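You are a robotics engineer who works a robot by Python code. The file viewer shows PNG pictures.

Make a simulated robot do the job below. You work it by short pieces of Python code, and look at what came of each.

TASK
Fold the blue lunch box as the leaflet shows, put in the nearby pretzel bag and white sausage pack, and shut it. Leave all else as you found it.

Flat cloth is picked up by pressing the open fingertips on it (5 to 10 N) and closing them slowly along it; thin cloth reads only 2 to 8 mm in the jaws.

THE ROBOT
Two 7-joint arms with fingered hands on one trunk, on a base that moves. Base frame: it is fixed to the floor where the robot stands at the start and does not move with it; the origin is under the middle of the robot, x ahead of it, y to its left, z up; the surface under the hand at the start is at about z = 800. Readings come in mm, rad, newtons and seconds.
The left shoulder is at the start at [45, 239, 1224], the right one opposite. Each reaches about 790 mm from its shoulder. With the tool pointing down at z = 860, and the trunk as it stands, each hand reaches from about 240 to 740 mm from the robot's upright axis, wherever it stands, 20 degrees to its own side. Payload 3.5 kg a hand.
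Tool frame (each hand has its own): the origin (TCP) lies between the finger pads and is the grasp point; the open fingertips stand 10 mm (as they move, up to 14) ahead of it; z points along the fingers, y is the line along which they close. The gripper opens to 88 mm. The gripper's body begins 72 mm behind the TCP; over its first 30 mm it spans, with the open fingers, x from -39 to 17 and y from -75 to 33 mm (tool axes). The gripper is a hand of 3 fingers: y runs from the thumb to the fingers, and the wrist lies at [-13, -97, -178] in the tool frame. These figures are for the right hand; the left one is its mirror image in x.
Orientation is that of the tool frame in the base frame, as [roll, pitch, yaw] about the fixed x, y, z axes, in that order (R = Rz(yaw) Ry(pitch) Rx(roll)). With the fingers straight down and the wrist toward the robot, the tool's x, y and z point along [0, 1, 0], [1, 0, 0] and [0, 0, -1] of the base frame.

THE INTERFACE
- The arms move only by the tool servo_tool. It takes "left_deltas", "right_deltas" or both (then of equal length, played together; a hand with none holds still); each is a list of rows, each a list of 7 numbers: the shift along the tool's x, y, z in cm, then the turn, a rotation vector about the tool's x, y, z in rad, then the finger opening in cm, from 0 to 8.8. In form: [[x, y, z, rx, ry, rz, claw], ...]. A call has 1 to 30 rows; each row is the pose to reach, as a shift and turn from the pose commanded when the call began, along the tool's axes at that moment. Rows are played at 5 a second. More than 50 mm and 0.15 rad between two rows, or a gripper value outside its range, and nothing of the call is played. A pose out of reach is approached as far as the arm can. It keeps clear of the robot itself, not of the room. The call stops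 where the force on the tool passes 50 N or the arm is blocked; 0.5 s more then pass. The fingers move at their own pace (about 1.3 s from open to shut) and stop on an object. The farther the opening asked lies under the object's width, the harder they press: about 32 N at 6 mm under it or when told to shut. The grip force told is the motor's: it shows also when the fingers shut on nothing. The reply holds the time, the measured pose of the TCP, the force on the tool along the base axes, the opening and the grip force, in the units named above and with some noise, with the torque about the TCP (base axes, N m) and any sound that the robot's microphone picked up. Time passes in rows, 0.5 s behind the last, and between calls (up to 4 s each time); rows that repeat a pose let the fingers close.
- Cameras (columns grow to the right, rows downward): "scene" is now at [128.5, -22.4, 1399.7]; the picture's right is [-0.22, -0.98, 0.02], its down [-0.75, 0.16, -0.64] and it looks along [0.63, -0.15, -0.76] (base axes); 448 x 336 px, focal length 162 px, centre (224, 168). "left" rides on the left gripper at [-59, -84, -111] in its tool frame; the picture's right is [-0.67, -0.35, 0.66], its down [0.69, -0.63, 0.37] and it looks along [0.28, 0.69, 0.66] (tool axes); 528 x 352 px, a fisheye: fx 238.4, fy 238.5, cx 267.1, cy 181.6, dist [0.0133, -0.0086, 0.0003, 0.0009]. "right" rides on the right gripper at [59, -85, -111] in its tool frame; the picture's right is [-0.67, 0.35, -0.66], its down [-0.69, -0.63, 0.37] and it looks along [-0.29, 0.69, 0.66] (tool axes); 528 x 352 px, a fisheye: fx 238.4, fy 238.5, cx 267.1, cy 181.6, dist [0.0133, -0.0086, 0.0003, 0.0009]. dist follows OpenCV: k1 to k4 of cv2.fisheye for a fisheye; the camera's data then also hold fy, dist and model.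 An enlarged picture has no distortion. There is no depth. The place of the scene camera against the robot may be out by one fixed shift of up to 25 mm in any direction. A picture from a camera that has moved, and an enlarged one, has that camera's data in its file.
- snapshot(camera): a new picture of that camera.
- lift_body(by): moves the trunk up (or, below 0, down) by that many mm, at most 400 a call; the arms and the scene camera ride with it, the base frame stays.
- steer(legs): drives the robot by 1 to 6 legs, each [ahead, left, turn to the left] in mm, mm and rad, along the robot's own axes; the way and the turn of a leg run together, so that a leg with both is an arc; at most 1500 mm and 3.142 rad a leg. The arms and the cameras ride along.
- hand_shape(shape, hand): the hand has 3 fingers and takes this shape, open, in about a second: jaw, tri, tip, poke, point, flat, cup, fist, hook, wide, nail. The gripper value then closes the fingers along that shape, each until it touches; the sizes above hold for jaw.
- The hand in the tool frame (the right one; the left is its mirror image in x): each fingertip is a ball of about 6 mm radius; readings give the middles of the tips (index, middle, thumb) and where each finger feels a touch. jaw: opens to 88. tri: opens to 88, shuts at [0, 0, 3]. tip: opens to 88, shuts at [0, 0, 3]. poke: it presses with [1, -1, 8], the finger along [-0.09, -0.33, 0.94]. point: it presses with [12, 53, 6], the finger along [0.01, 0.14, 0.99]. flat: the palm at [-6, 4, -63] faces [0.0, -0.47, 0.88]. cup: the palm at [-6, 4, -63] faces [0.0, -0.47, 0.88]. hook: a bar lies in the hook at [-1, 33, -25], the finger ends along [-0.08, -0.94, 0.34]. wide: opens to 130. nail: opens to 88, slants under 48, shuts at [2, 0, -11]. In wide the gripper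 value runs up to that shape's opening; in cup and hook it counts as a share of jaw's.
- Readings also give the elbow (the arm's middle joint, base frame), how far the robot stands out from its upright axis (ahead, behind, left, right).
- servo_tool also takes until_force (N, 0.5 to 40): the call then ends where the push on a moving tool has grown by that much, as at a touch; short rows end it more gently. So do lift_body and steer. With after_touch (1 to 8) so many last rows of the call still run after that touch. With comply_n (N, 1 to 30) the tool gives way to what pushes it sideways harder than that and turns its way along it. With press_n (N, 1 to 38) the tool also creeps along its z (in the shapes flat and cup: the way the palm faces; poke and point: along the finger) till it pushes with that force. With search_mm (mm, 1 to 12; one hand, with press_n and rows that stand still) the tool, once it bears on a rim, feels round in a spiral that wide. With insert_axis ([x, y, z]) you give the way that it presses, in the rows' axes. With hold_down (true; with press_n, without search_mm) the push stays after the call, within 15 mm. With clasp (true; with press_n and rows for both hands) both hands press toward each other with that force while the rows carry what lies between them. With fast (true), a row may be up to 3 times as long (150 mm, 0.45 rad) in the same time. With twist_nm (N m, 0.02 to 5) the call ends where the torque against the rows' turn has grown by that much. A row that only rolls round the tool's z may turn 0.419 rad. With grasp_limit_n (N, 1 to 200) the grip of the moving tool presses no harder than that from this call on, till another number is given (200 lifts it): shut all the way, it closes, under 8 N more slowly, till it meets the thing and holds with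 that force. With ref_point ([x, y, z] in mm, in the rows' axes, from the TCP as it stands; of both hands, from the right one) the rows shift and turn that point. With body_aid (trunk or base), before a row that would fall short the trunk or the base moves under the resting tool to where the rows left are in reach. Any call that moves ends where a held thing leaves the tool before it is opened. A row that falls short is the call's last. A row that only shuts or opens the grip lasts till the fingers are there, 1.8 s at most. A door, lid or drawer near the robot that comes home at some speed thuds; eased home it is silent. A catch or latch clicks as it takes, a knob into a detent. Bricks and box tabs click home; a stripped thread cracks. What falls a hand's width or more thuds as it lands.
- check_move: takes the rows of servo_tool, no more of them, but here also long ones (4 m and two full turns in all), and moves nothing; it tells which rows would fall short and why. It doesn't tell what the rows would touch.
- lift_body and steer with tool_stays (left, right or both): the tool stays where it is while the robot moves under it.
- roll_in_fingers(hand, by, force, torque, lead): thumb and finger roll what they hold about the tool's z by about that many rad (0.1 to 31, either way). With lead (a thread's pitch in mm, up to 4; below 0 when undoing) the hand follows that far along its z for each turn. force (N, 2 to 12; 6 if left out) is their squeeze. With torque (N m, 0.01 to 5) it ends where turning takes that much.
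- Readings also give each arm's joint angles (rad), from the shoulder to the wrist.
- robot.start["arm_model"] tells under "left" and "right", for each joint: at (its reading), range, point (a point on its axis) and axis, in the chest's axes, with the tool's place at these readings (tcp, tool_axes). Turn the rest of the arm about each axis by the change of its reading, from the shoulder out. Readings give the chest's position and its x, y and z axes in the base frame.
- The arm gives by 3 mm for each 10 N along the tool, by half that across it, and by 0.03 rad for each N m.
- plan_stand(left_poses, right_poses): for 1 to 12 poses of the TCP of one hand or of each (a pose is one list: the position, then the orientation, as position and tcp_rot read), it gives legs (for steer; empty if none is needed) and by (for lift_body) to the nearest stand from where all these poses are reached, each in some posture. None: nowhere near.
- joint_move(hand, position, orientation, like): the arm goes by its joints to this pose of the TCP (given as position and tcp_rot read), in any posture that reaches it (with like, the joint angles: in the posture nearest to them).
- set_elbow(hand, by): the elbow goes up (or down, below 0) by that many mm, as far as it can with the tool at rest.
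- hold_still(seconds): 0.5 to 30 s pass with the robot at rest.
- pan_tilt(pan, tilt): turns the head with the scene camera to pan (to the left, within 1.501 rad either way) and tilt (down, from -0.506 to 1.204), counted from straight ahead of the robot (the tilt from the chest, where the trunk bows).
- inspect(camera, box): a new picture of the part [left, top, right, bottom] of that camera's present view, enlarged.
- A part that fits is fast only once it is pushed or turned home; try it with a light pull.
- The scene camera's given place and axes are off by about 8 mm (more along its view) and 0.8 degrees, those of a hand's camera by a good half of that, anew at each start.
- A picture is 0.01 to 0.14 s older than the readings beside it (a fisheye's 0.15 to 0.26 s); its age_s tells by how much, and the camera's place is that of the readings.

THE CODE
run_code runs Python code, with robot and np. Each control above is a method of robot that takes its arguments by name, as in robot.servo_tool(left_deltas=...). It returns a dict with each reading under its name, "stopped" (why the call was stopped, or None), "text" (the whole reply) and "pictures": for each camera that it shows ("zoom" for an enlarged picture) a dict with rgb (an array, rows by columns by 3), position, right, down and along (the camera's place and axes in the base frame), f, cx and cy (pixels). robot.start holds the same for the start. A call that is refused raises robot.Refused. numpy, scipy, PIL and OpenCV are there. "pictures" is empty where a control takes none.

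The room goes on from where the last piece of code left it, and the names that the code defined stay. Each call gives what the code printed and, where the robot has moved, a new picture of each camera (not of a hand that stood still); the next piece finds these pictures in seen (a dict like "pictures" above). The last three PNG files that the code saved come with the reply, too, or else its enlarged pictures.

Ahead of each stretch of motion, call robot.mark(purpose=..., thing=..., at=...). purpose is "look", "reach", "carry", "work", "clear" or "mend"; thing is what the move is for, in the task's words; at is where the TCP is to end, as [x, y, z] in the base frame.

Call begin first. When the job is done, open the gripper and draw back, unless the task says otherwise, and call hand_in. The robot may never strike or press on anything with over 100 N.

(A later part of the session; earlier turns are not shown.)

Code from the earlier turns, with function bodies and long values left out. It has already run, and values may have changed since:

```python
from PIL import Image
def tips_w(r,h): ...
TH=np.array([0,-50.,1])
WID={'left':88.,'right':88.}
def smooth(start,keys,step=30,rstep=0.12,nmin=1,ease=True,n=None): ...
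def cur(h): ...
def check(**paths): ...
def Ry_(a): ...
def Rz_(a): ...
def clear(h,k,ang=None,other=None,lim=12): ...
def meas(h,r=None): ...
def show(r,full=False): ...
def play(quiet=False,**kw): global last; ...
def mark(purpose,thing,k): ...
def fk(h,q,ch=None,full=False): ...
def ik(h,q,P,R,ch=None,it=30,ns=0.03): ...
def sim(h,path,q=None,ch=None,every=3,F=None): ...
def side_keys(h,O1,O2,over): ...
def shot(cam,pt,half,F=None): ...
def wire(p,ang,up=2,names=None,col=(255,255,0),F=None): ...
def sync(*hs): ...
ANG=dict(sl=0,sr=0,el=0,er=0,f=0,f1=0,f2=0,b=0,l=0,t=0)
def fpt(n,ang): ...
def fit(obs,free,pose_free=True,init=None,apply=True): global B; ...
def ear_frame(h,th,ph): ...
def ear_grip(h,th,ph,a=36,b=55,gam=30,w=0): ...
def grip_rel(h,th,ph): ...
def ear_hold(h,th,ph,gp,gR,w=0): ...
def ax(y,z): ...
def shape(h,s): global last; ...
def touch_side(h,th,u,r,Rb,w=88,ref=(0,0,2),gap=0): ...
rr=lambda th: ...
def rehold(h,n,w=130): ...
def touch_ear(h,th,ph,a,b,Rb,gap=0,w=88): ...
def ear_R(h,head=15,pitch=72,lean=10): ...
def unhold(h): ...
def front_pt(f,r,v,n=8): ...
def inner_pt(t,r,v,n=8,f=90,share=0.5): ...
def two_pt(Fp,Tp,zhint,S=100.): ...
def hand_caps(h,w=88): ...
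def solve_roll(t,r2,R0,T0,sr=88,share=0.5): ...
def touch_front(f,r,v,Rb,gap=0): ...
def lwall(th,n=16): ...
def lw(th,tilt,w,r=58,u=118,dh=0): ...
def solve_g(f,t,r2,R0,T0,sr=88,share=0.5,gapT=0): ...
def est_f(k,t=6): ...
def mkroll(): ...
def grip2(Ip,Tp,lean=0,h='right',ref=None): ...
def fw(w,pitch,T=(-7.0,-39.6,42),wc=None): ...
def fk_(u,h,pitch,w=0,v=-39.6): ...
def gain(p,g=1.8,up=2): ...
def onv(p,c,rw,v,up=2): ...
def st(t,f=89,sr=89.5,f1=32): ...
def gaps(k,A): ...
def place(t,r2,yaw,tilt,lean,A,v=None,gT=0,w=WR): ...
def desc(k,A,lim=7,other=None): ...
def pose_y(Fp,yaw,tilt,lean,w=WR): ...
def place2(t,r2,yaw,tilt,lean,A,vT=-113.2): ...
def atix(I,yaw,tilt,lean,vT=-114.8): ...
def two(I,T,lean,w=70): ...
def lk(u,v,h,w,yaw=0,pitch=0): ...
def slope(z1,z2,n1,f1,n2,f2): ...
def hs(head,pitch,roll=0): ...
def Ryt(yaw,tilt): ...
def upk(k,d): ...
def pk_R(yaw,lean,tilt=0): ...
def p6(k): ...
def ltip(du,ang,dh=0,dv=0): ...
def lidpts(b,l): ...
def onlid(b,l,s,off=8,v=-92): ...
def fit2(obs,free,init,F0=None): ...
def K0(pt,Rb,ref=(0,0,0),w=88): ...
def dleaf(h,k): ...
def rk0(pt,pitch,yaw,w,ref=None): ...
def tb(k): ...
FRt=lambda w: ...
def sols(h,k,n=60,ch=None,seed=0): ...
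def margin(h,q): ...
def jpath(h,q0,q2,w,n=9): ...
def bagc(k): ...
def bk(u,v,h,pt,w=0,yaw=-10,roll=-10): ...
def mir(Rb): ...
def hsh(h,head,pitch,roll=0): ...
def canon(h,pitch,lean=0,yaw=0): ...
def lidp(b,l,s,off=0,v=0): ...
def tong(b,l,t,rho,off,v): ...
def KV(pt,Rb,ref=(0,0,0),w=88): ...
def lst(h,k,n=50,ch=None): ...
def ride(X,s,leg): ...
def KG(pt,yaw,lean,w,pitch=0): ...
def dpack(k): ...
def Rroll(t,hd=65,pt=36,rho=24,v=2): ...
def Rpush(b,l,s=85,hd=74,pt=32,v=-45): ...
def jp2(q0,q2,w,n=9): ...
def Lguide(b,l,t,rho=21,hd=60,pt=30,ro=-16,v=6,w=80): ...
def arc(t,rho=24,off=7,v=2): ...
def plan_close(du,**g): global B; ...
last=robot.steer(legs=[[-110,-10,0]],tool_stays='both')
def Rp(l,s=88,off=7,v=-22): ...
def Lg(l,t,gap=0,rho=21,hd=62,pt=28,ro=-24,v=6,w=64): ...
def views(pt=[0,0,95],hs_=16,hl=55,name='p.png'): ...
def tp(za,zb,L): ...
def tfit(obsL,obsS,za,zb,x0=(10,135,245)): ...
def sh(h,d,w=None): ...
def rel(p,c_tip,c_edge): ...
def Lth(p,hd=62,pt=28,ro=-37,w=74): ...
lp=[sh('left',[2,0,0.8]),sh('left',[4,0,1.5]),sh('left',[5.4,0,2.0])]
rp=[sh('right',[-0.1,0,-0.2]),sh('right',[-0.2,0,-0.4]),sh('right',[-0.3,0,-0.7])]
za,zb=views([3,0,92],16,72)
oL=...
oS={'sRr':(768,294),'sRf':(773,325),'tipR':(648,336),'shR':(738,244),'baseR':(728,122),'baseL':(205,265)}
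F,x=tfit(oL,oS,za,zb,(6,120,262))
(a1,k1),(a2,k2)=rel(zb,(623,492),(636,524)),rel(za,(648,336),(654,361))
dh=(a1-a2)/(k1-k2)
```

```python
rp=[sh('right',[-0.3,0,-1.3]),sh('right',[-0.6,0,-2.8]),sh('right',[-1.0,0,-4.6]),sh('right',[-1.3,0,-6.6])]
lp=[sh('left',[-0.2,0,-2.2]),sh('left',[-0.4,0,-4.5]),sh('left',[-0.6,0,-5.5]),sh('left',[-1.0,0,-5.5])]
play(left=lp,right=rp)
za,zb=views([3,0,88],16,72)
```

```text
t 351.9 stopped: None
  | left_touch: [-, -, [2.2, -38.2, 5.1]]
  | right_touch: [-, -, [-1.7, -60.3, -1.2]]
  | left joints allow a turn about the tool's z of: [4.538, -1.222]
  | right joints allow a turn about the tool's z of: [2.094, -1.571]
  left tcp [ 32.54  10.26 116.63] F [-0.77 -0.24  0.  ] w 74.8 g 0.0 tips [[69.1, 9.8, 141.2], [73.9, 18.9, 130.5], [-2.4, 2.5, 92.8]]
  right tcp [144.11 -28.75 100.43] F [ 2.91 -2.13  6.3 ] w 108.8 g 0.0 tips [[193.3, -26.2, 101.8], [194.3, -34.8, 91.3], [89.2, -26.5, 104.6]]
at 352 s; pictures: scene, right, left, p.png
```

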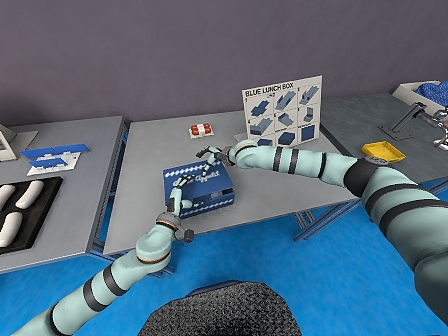

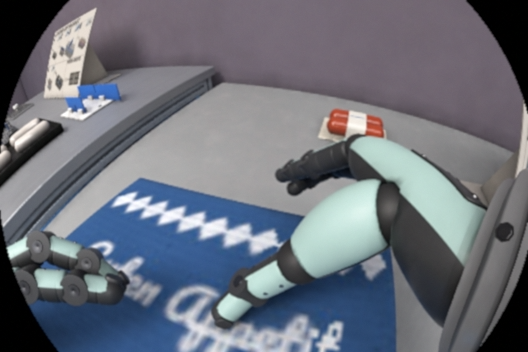

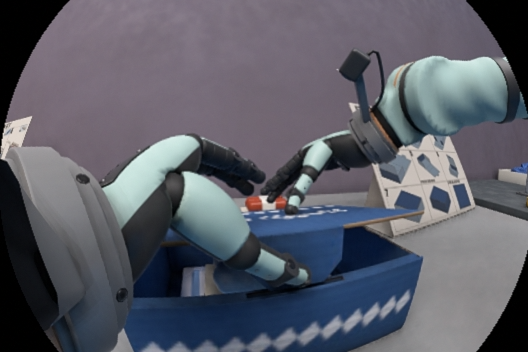

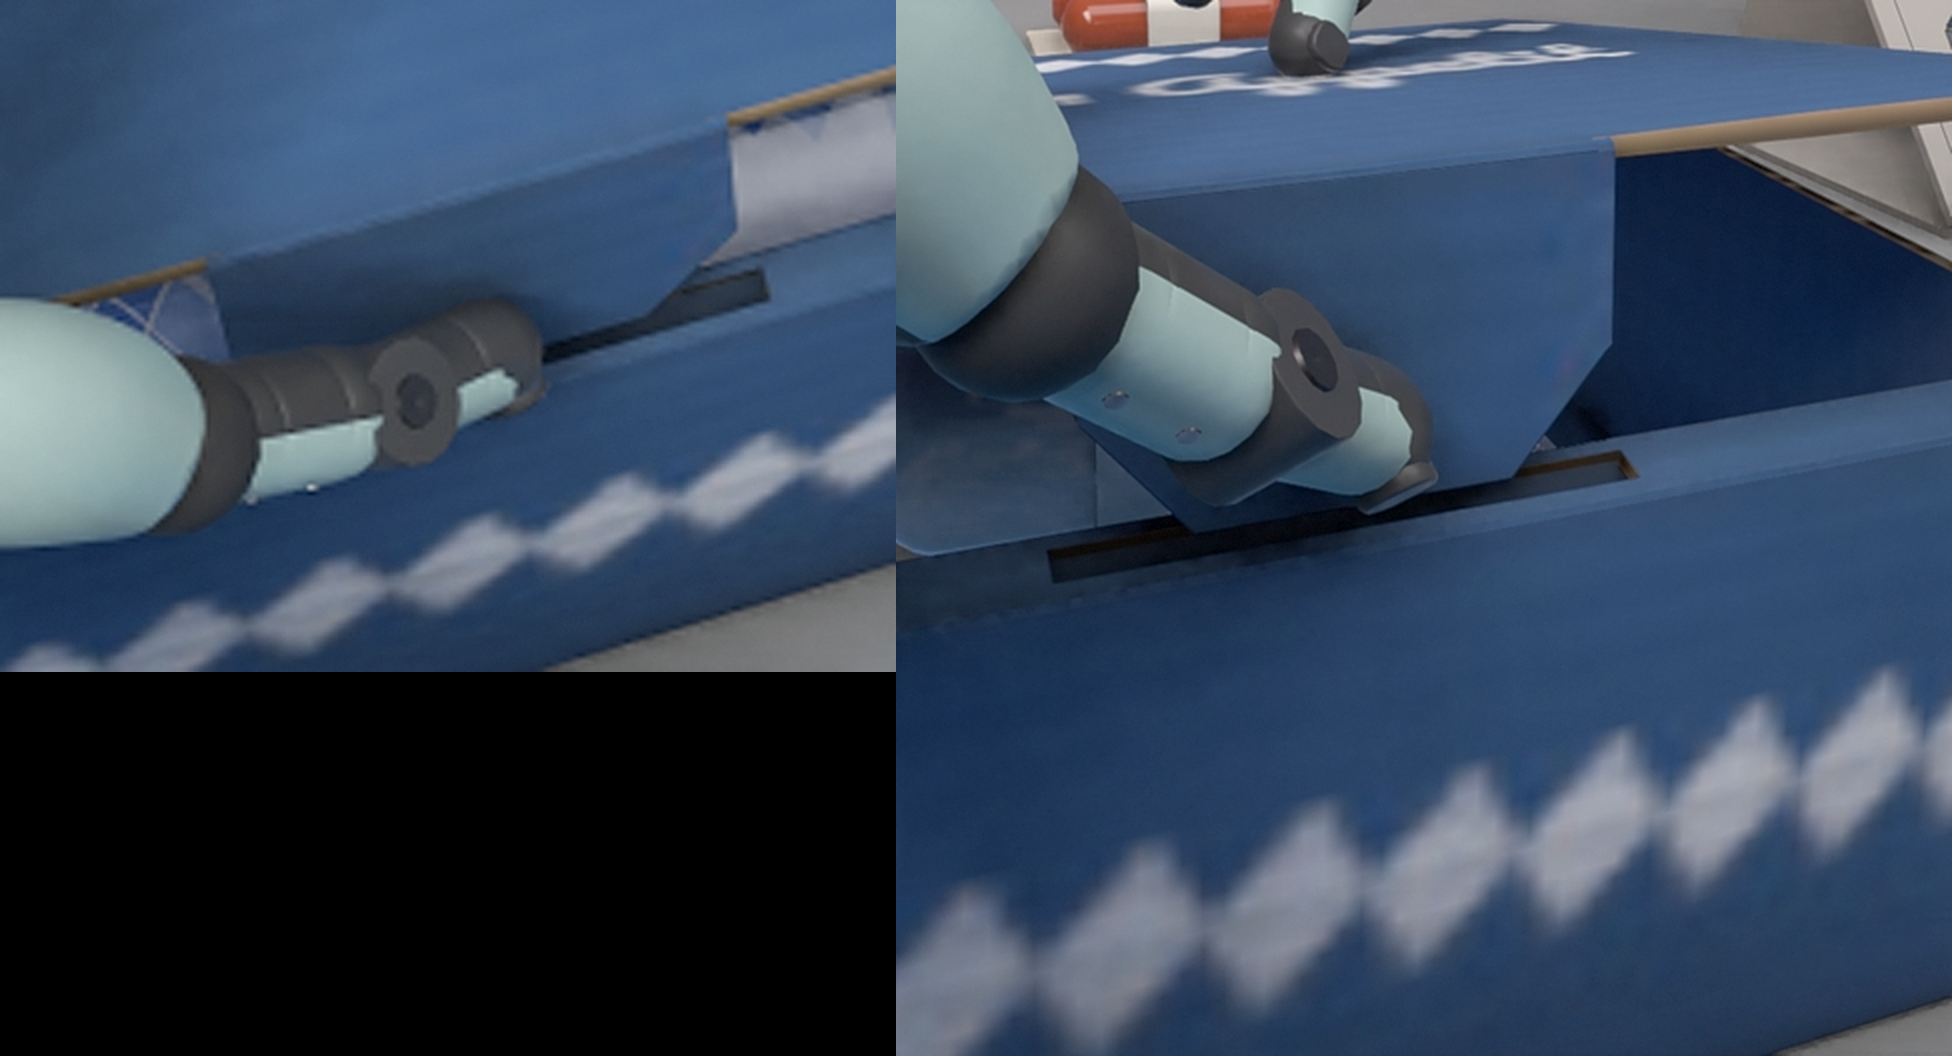

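```python
oL={'sRr':(727,451),'sRf':(743,478),'sLr':(152,550),'sLf':(157,583),'tipL':(299,533),'tipR':(616,478),'shR':(716,345),'baseR':(718,140)}
oS={'sRr':(765,269),'sRf':(770,299),'tipR':(648,316),'shR':(737,230),'baseR':(729,117),'baseL':(207,260)}
F,x=tfit(oL,oS,za,zb,(6,118,262))
(a1,k1),(a2,k2)=rel(zb,(616,478),(625,500)),rel(za,(648,316),(652,335)); dh=(a1-a2)/(k1-k2); print(a1,k1,a2,k2,'above',dh,'behind the front edge',a1-k1*dh)
z5=shot('left',[3,-20,82],30); gain(z5,1.8,1.6).save('z5.png')
z6=shot('scene',[170,-110,80],22); z7=shot('scene',[170,110,80],22)
a_,b_=gain(z7,1.4,1.6),gain(z6,1.4,1.6); im=Image.new('RGB',(a_.width*2,a_.height)); im.paste(a_,(0,0)); im.paste(b_,(a_.width,0)); im.save('z6.png')
z8=shot('left',[100,-110,85],60); gain(z8,1.8,1.5).save('z8.png')
print(last['right_wrist_torque'],last['right_ft_force'],last['left_ft_force'])
```

```text
res [0.36 0.31 0.1  0.3  0.56 0.29 0.11 0.14 0.46 0.26 0.25 0.33 0.19 0.1 ]
box shift [1.2 0.9 0. ] crease [  4.7 117.1] dir 266.2 dv 0.2 scene off [1.  5.8 3.6] dz 1.9
tip outer [ 2.3 80.7] +- 0.23 | crease to hinge 177.2
3.719350991899464 1.3720787822596858 2.5700492275195197 0.5230395231945797 above 1.3536497306914441 behind the front edge 1.8620369178061955
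[0.07, 0.42, 0.11] [2.5, -2.6, 6.3] [-0.8, -0.1, 0.0]
at 353 s; pictures: z5.png, z6.png, z8.png
```

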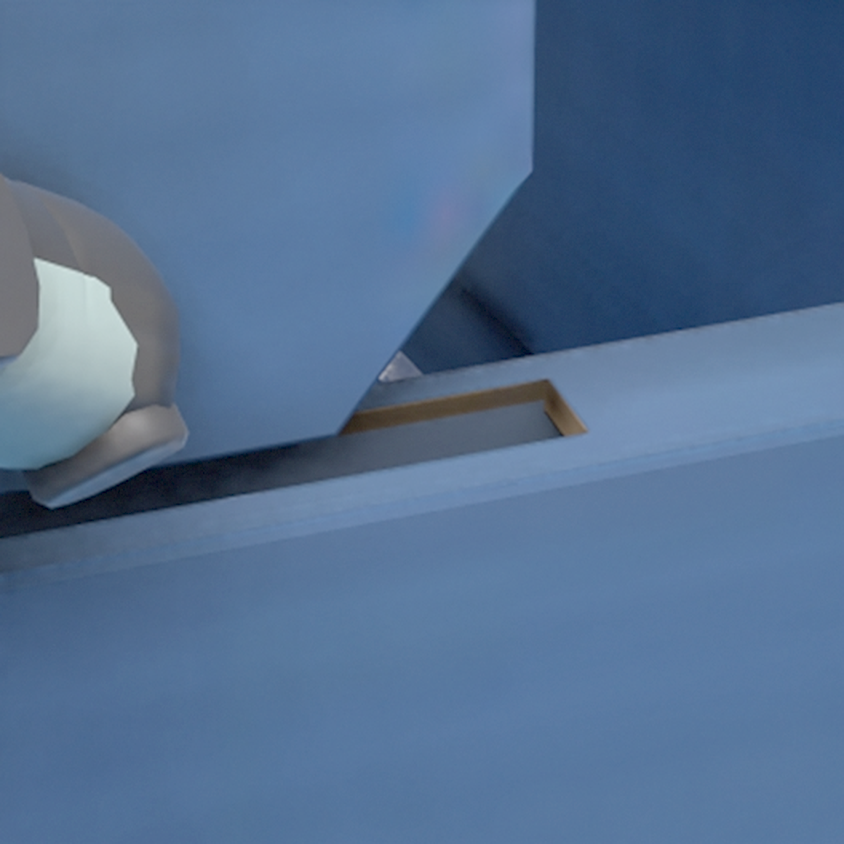

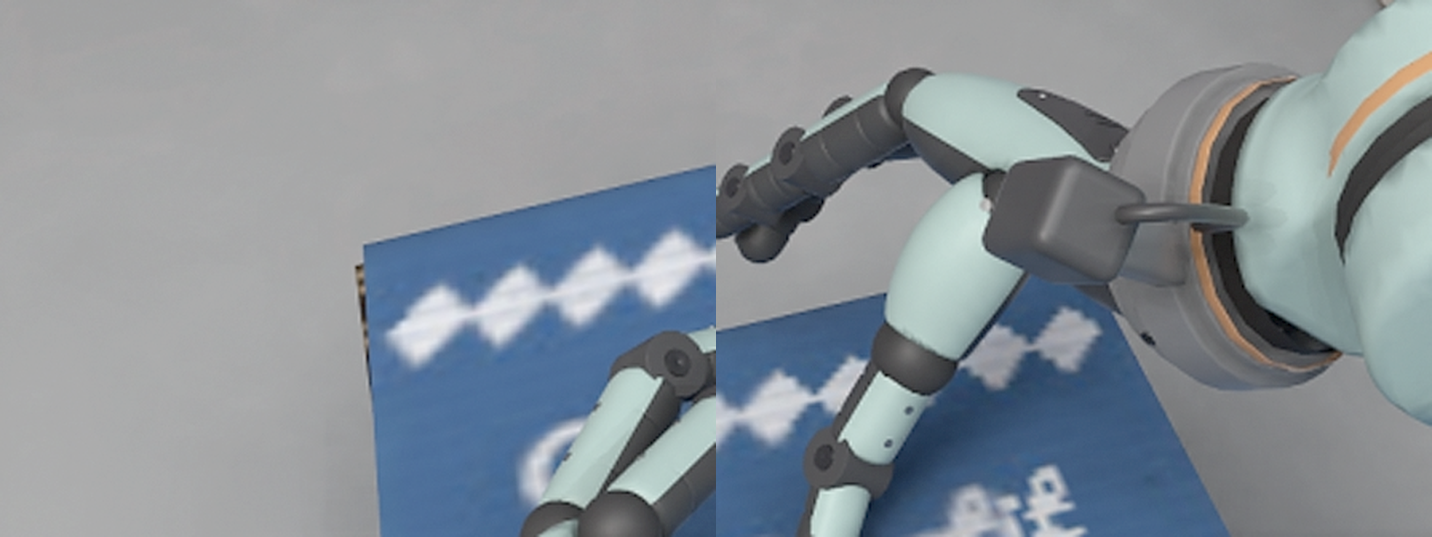

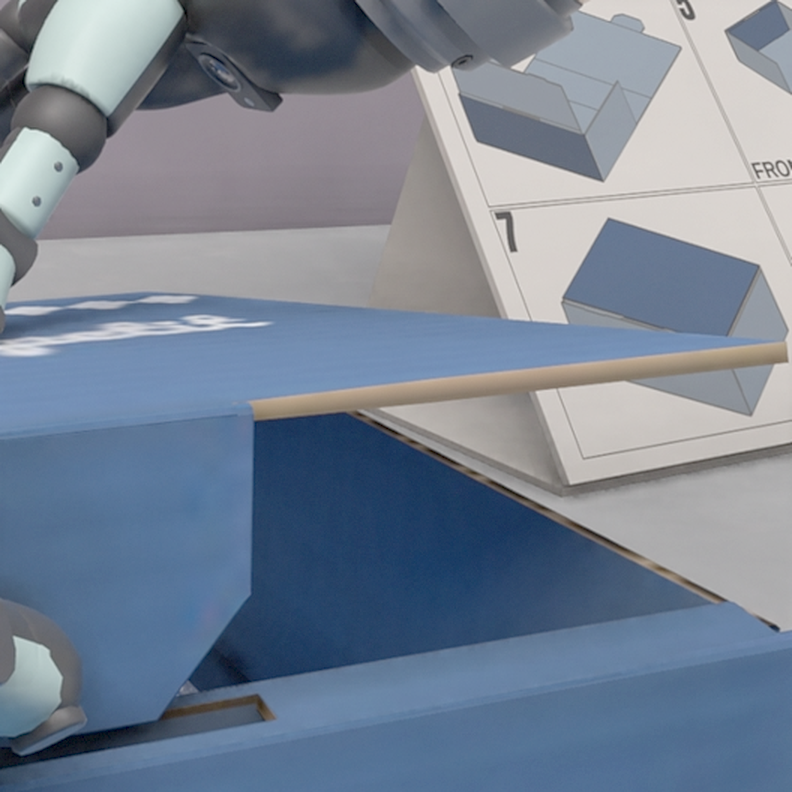

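```python
rp=[sh('right',[0.3,0,3.8]),sh('right',[0.3,0,3.8]),sh('right',[0.3,0,3.6]),sh('right',[0.2,0,3.0]),sh('right',[0,0,1.5])]
lp=[sh('left',[0,0,0]),sh('left',[-0.5,0,0]),sh('left',[-1.0,0,0]),sh('left',[-1.4,0,0]),sh('left',[-1.5,0,0])]
play(left=lp,right=rp)
za,zb=views([3,0,88],16,72)
```

```text
t 355.1 stopped: None
  | right_touch: [-, -, [-5.8, -56.0, 2.2]]
  | left joints allow a turn about the tool's z of: [4.538, -1.222]
  | right joints allow a turn about the tool's z of: [2.094, -1.571]
  left tcp [ 30.8    8.63 116.33] F [0.37 0.78 0.  ] w 74.9 g 0.1 tips [[67.4, 8.2, 140.9], [72.2, 17.3, 130.2], [-5.2, 2.0, 91.9]]
  right tcp [140.97 -26.46  99.43] F [ 0.63 -0.09  0.4 ] w 85.9 g 0.1 tips [[190.1, -24.0, 101.2], [191.2, -32.5, 90.8], [86.8, -26.1, 99.7]]
at 355 s; pictures: scene, right, p.png
```

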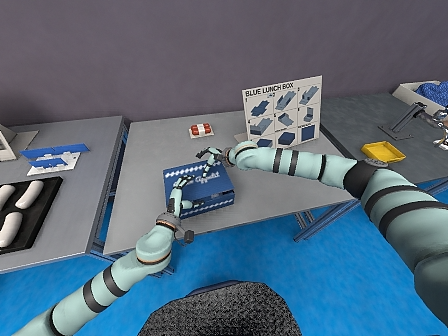

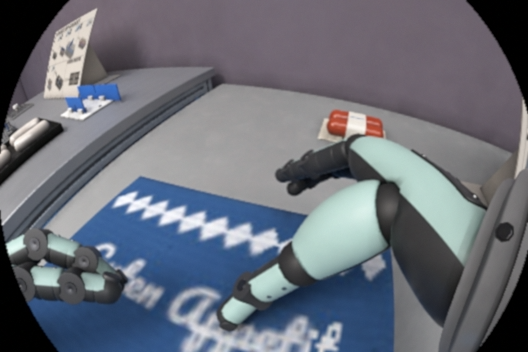

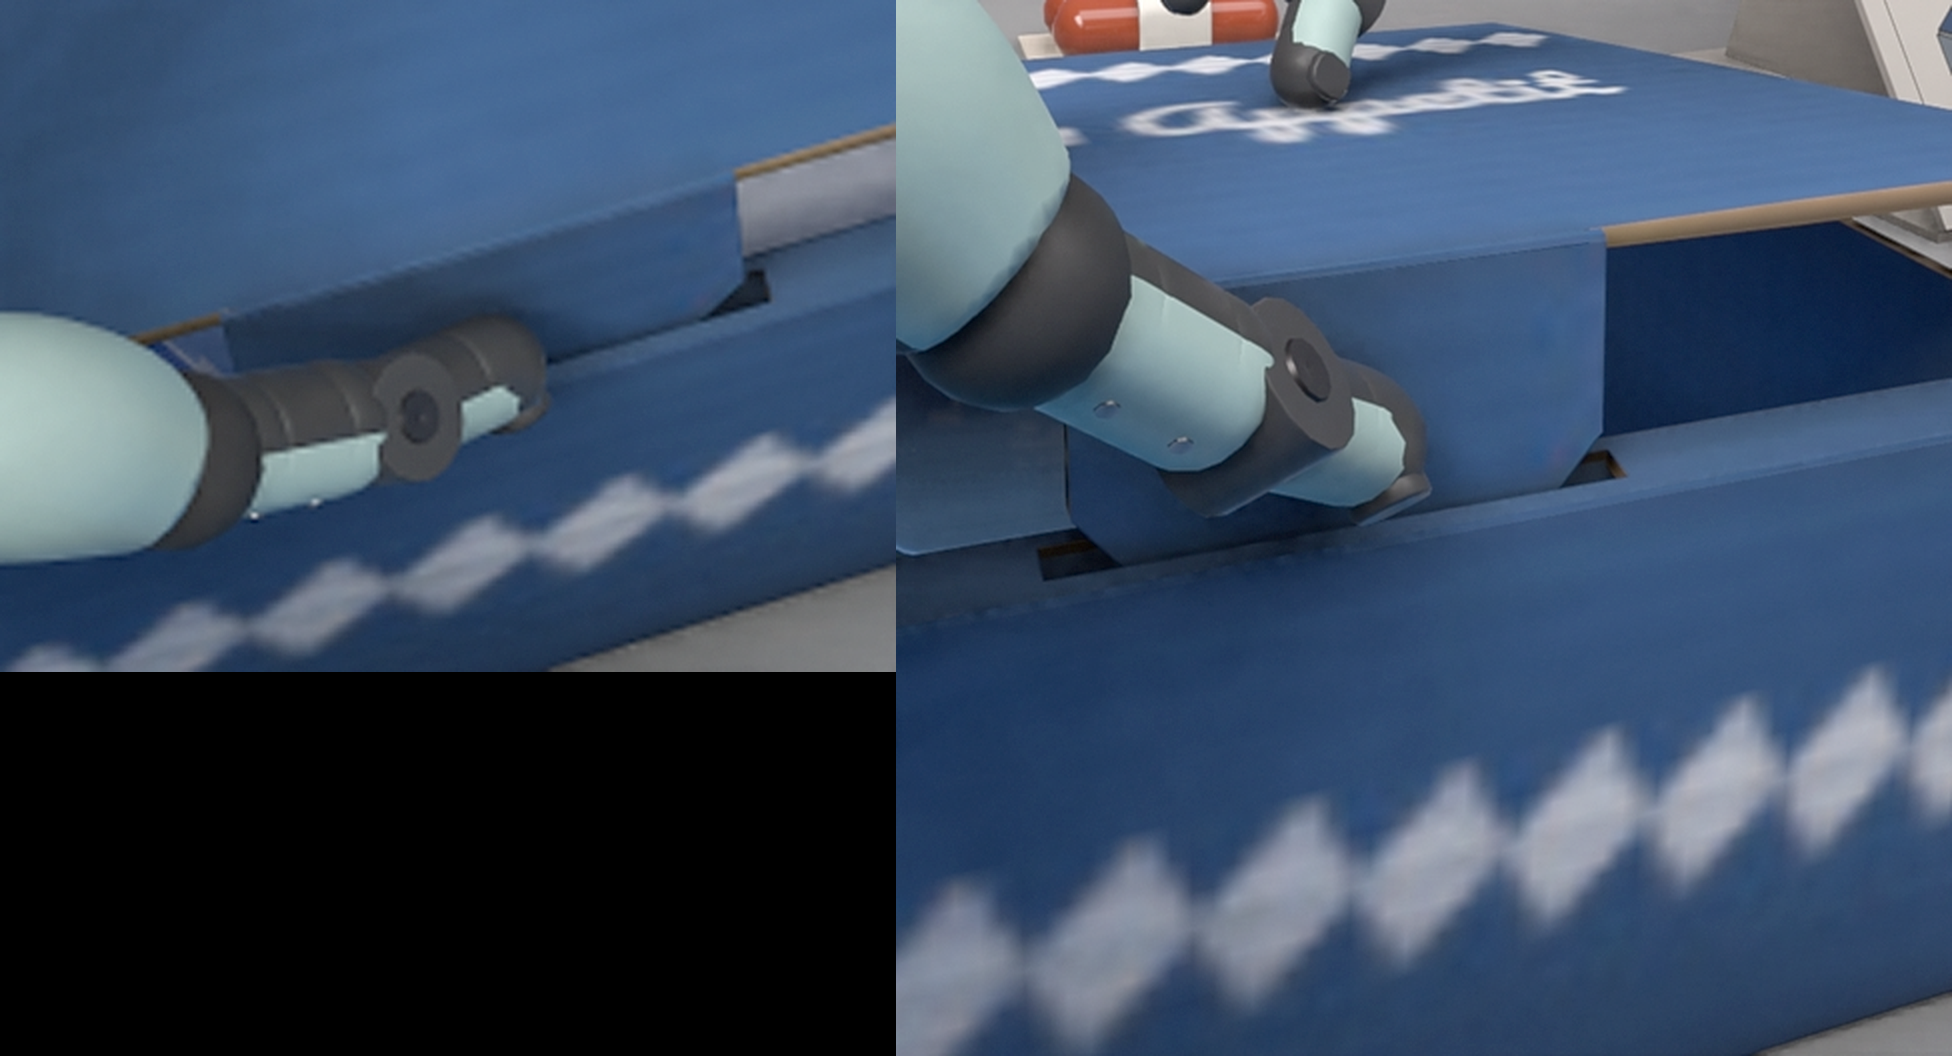

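```python
B=F
def rotH(k,ang,dh=0):
    o=B.w([178,0,80]); R=B.R@Ry_(-ang)@B.R.T; return (o+R@(k[0]-o)+[0,0,dh],R@k[1],k[2])
kr=cur('right'); rp=[kr]+[rotH(kr,a_,dh) for a_,dh in ((1,0),(2.5,0),(4,0),(5.5,0),(7,0),(8.2,-0.5),(8.8,-1.5))]; rp+=[rp[-1]]
print(B.l(rp[-1][0]+rp[-1][1]@TH).round(1),B.l(rp[-1][0]+rp[-1][1]@[-9,50,3]).round(1))
lp=smooth(cur('left'),[sh('left',[-9,0,5]),sh('left',[-8,1,18]),sh('left',[8,2,20]),sh('left',[14,2,13])],n=9)
print([clear('left',k,{**ANG,'l':81+(i>0)*min(9,i*1.3),'t':93},other=rp[i],lim=6) for i,k in enumerate(lp)])
mark('work','lid of the blue lunch box (shut it)',rp[-1])
play(left=lp,right=rp)
za,zb=views([3,-20,82],30,110)
```

```text
[ 89.7 -24.4  84.4] [189.4 -34.   91.9]
['tongue:thD 6', '', '', '', '', '', '', '', '']
t 358.0 stopped: None
  | right_touch: [-, -, [-2.6, -61.6, -1.8]]
  | left joints allow a turn about the tool's z of: [4.712, -1.222]
  | right joints allow a turn about the tool's z of: [1.571, -1.745]
  left tcp [ 44.95  12.27 126.53] F [-0.45  0.84 -0.9 ] w 74.9 g 0.1 tips [[81.5, 11.8, 151.1], [86.4, 20.9, 140.4], [8.9, 5.6, 102.1]]
  right tcp [138.14 -26.96  98.23] F [ 3.39 -0.22 15.  ] w 85.9 g 0.0 tips [[186.7, -24.4, 106.3], [189.1, -32.9, 96.0], [82.4, -25.8, 93.4]]
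at 358 s; pictures: scene, right, left, p.png
```

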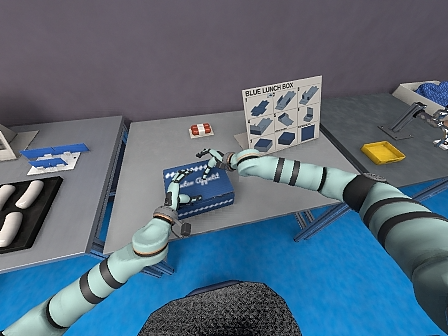

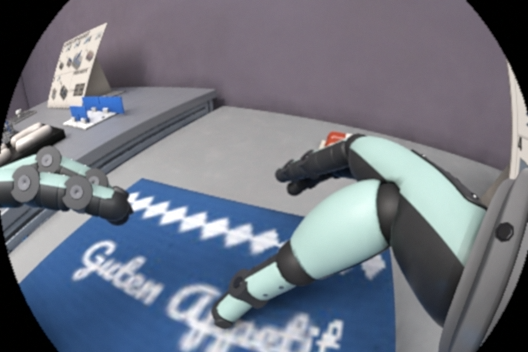

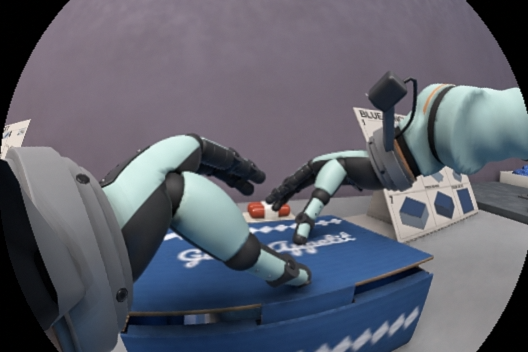

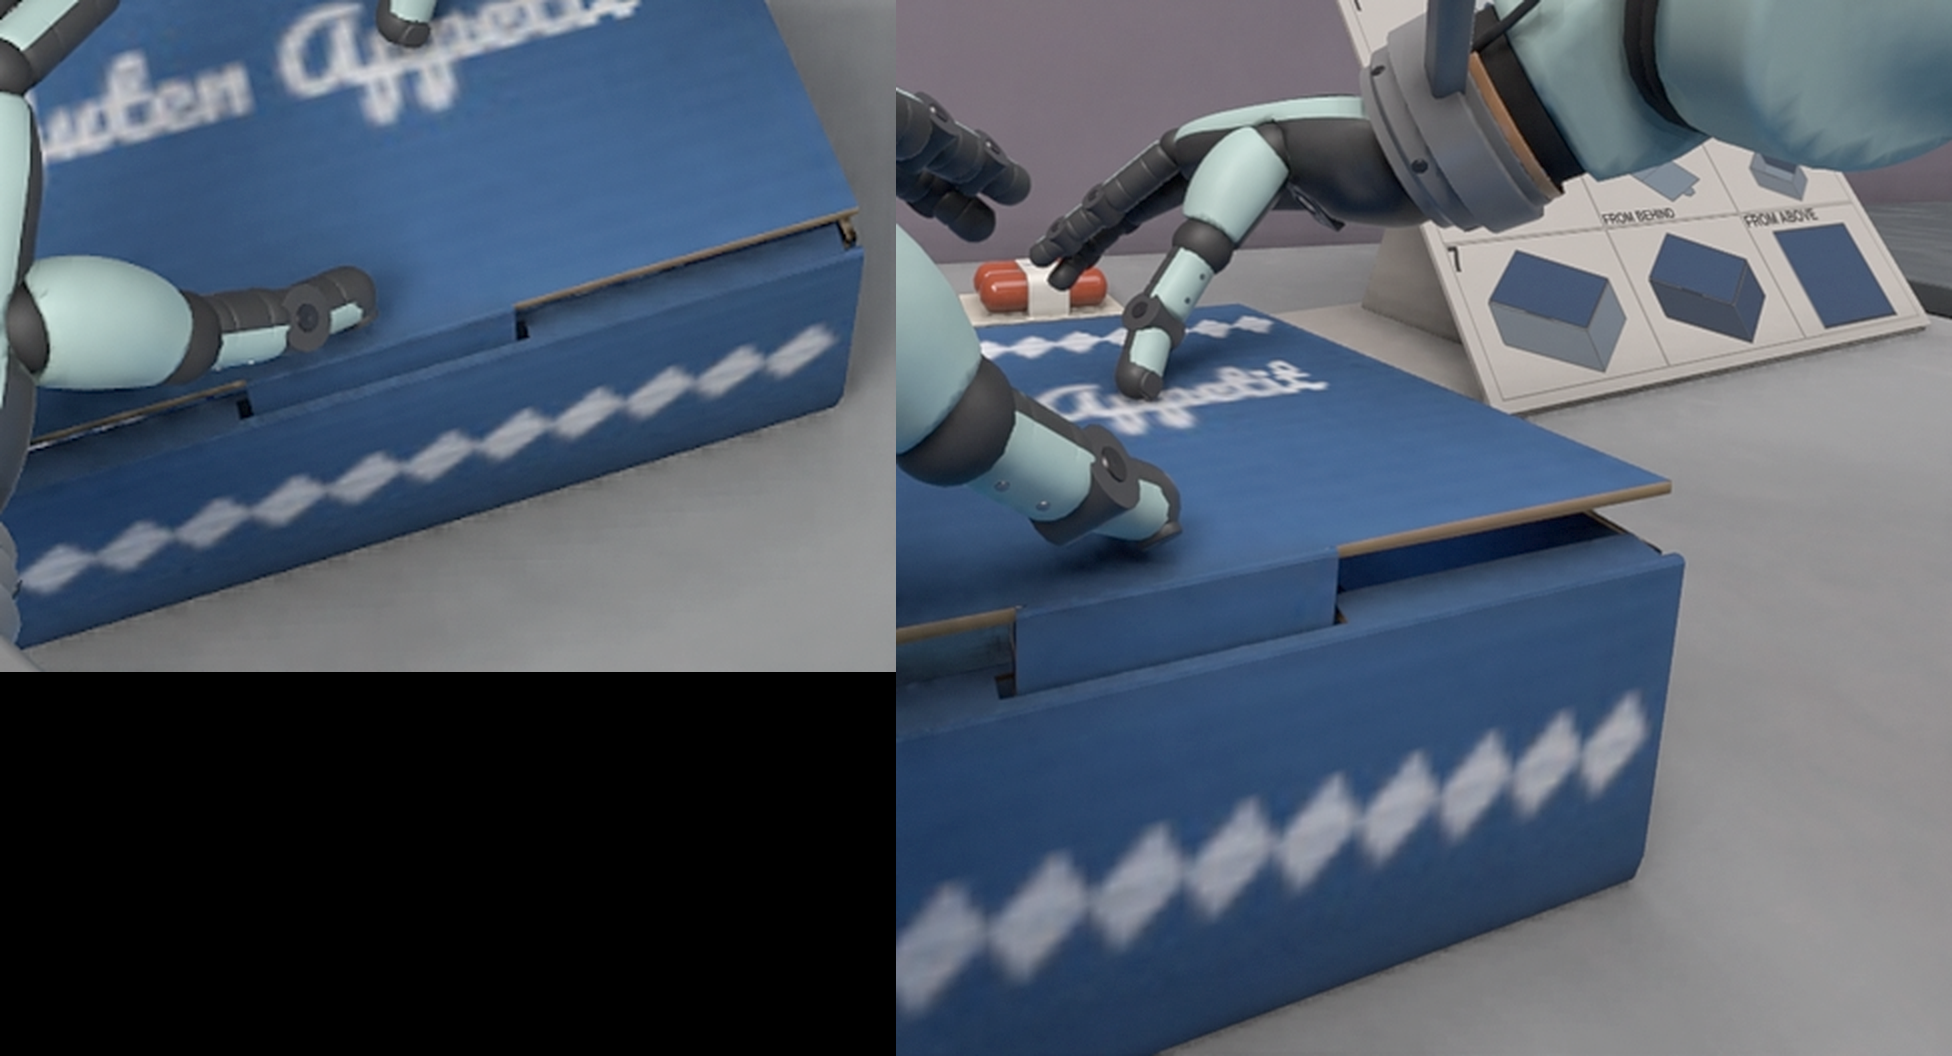

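```python
lp=smooth(cur('left'),[sh('left',[3,-2,-26])],n=9,ease=False)
print(clear('left',lp[-1],{**ANG,'l':90,'t':90},other=meas('right'),lim=10))
mark('work','lid of the blue lunch box (press it home)',lp[-1])
play(left=lp,until_force=14)
za,zb=views([3,-20,82],30,110)
```

```text
front:thD 5, strip:thD -1, inner:thD -1, lid:thD -7, tongue:thD 2
t 360.5 stopped: stopped in row 9 (left hand): the force on the tool changed by as much as was asked; the commanded pose now lies on the row's line, as far along as the tool got
  | left_touch: [-, -, [2.4, -46.9, 8.7]]
  | right_touch: [-, -, [-5.7, -54.7, 2.1]]
  | left joints allow a turn about the tool's z of: [4.538, -1.222]
  | stopped in row 9 (left hand): the force on the tool changed by as much as was asked; the commanded pose now lies on the row's line, as far along as the tool got
  left tcp [ 46.06  11.14 112.13] F [1.   0.07 9.9 ] w 77.0 g 0.0 tips [[83.1, 10.7, 136.1], [87.8, 19.7, 125.2], [11.1, 1.0, 89.9]]
  right tcp [138.06 -27.07  95.43] F [0.63 1.02 1.6 ] w 108.7 g 0.0 tips [[186.5, -24.8, 104.2], [189.0, -33.4, 94.0], [84.1, -28.0, 87.3]]
at 361 s; pictures: scene, left, p.png
```

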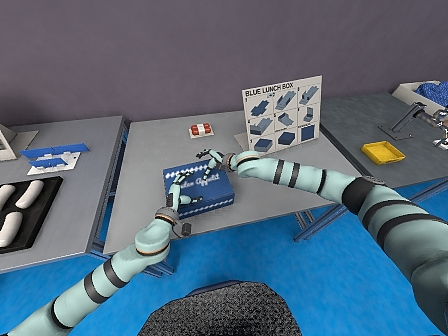

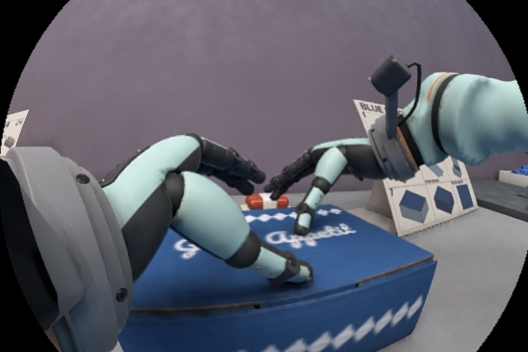

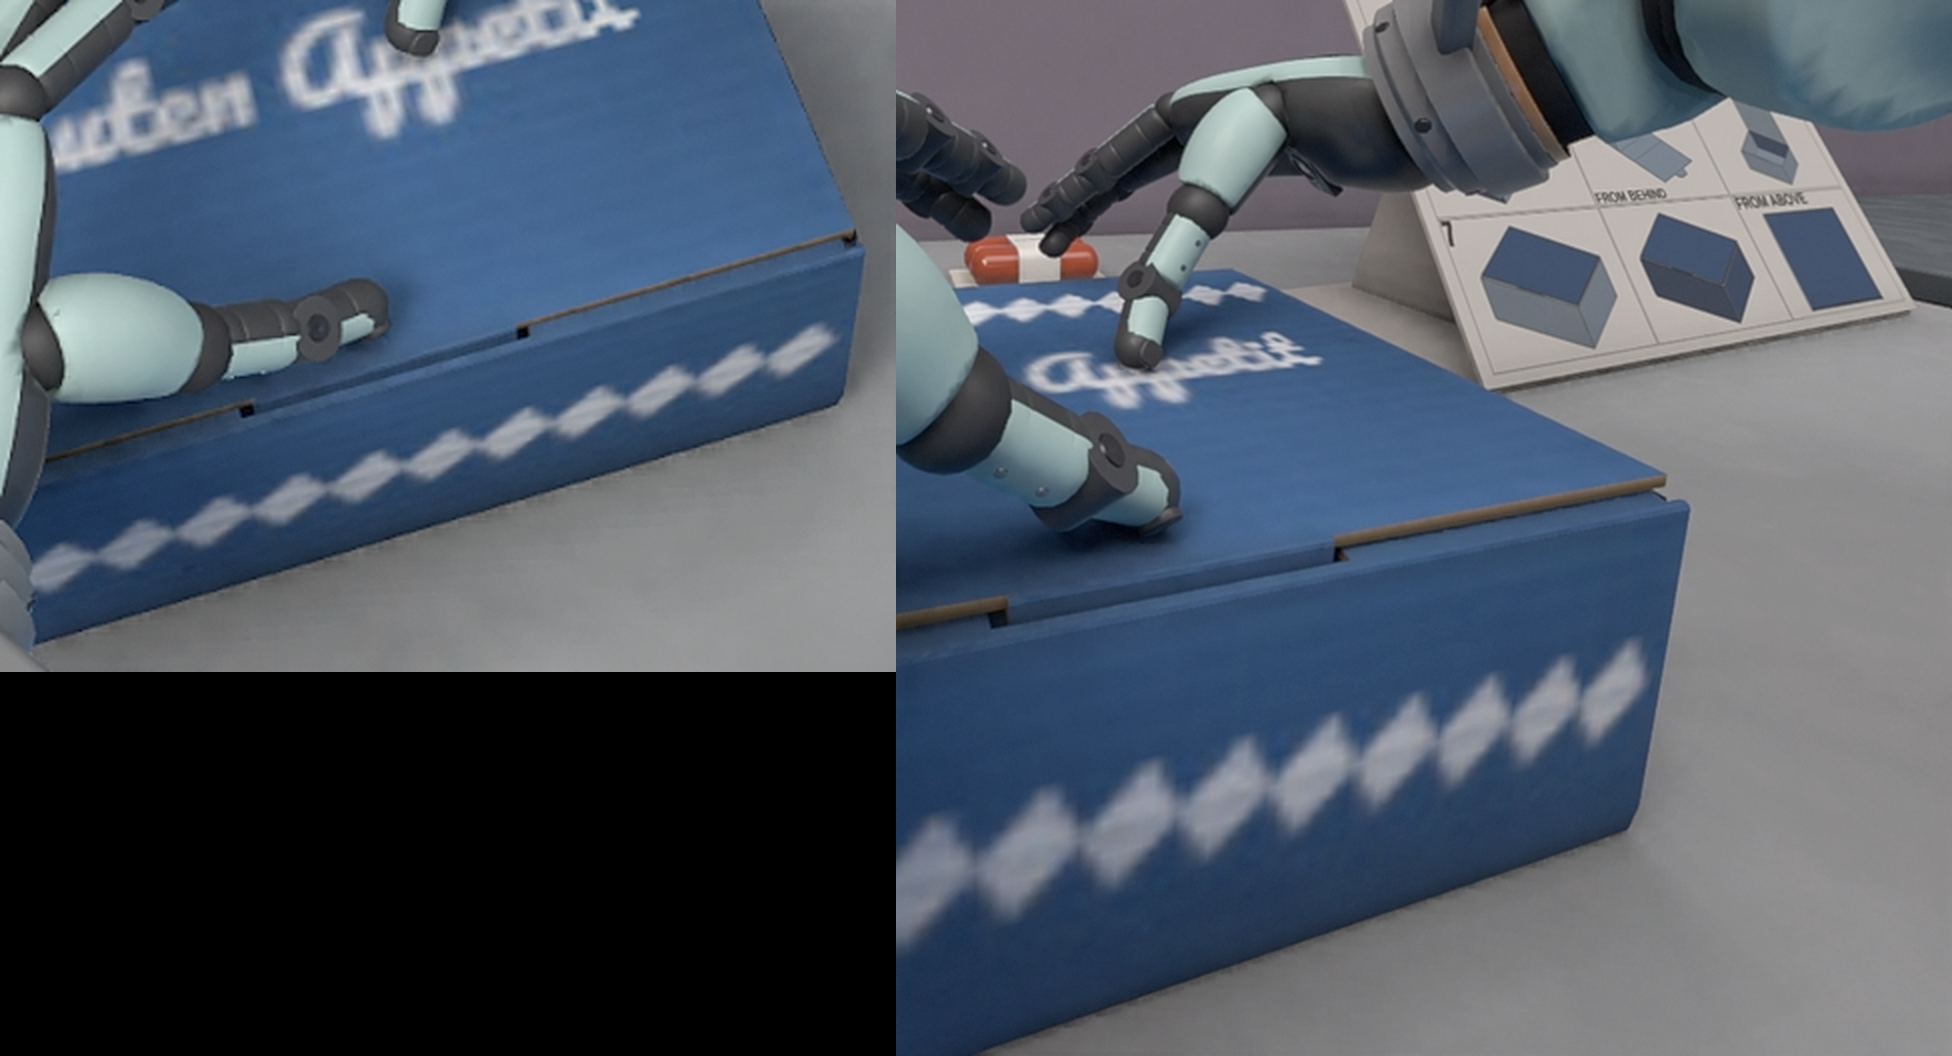

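```python
print(last['text'].split('\n')[-3:])
z5=shot('left',[3,-35,81],32); gain(z5,1.7,1.6).save('z5.png')
z8=shot('left',[3,-108,80],28); gain(z8,1.7,1.6).save('z8.png')
z9=shot('left',[3,35,81],32); gain(z9,1.9,1.6).save('z9.png')
```

```text
['chest axes: [[0.9574, -0.275, -0.0878], [0.276, 0.9611, -0.0002], [0.0844, -0.024, 0.9961]]', 'head pan, tilt: [-0.218, 0.801]', "stopped in row 9 (left hand): the force on the tool changed by as much as was asked; the commanded pose now lies on the row's line, as far along as the tool got"]
at 361 s; pictures: z5.png, z8.png, z9.png
```

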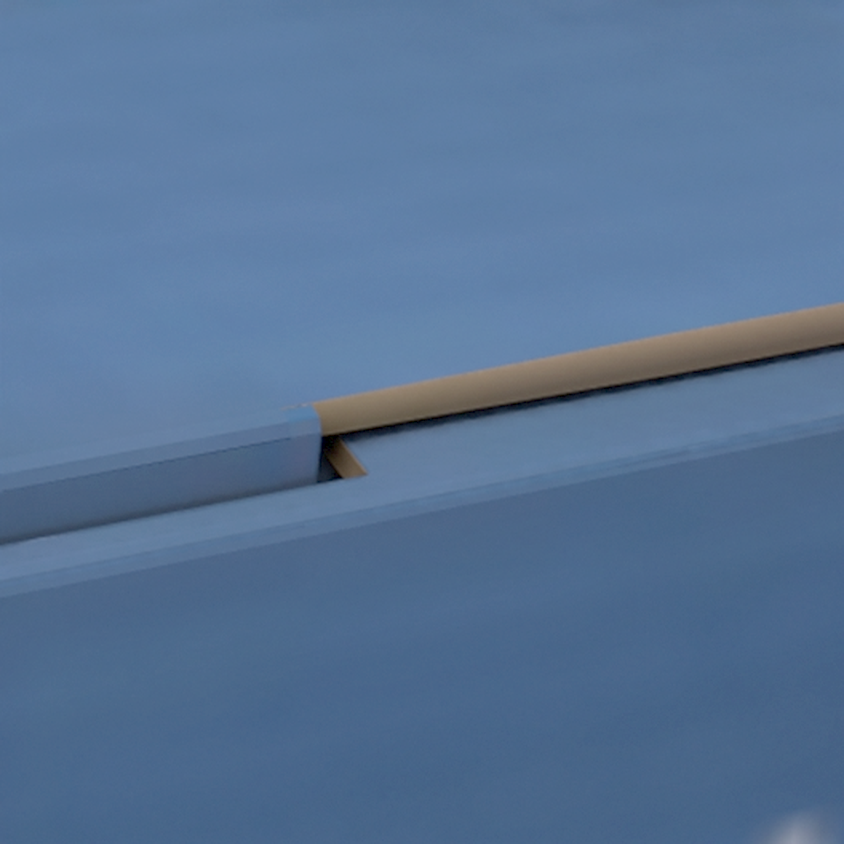

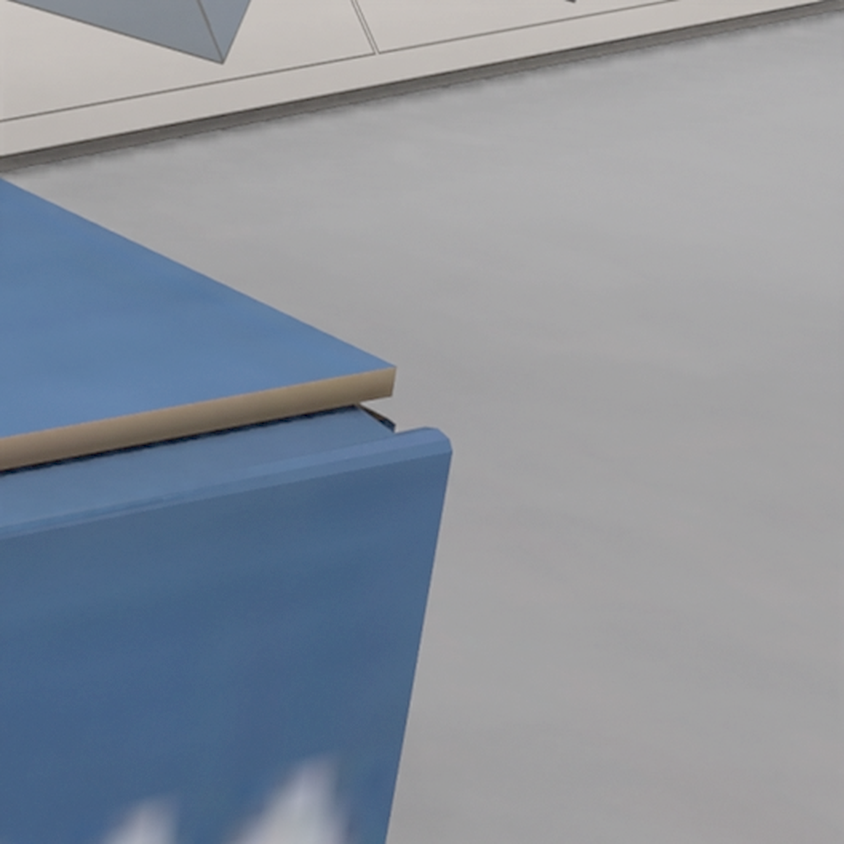

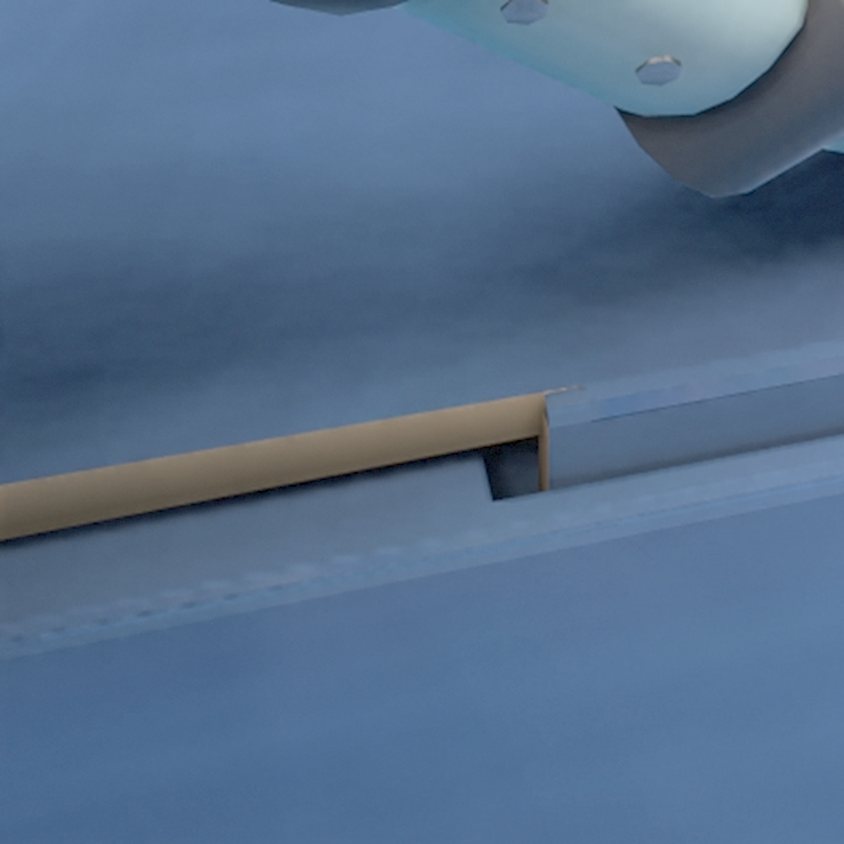

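```python
sync('left','right'); WID['left']=74; WID['right']=88
lp=smooth(cur('left'),[sh('left',[-2,1,28]),sh('left',[-25,45,70],80),sh('left',[-45,130,95],88)],n=10)
rp=smooth(cur('right'),[sh('right',[0,-2,26]),sh('right',[-12,-55,75]),sh('right',[-40,-140,105])],n=10)
print([dleaf('right',k) for k in rp]); r=check(left=lp,right=rp)
if 'every row is in reach' in r['text']:
    mark('clear','blue lunch box',lp[-1]); play(left=lp,right=rp)
    last=robot.hold_still(seconds=4); show(last)
    zt=shot('scene',[80,0,60],48); wire(zt,None,2).save('zt.png')
    z5=shot('left',[10,0,70],75); gain(z5,1.4,2).save('z5.png')
    z8=shot('right',[90,-90,60],110); gain(z8,1.4,1.6).save('z8.png')
```

```text
[184, 185, 179, 167, 157, 150, 142, 134, 127, 125]
every row is in reach
left fingertips at the last pose, as now bent (base frame): [[525.0, -39.0, 1032.0], [532.0, -32.0, 1022.0], [453.0, -35.0, 985.0]]
right fingertips at the last pose, as now bent (base frame): [[582.0, -357.0, 1011.0], [583.0, -367.0, 1001.0], [482.0, -343.0, 994.0]]
t 363.6 stopped: None
  | left joints allow a turn about the tool's z of: [0.524, -0.175]
  | right joints allow a turn about the tool's z of: [2.269, 0.0]
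  left tcp [  0.18 139.07 205.63] F [0.49 0.09 0.2 ] w 88.7 g 0.1 tips [[40.2, 140.5, 234.8], [46.4, 148.2, 224.2], [-42.5, 131.7, 178.7]]
  right tcp [  97.54 -165.96  199.93] F [ 0.13 -0.18 -0.3 ] w 87.7 g 0.1 tips [[145.9, -163.6, 208.8], [148.5, -172.2, 198.7], [47.8, -162.9, 192.4]]
t 367.6 stopped: None
  left tcp [  0.18 139.07 205.63] F [ 0.34  0.36 -0.6 ] w 88.7 g 0.0 tips [[40.2, 140.5, 234.8], [46.4, 148.2, 224.2], [-41.2, 131.8, 179.6]]
  right tcp [  97.49 -165.66  199.83] F [ 0.51 -0.01 -1.5 ] w 87.7 g 0.1 tips [[145.9, -163.3, 208.7], [148.5, -171.9, 198.6], [47.7, -162.6, 192.3]]
at 368 s; pictures: scene, right, left, zt.png, z5.png, z8.png
```

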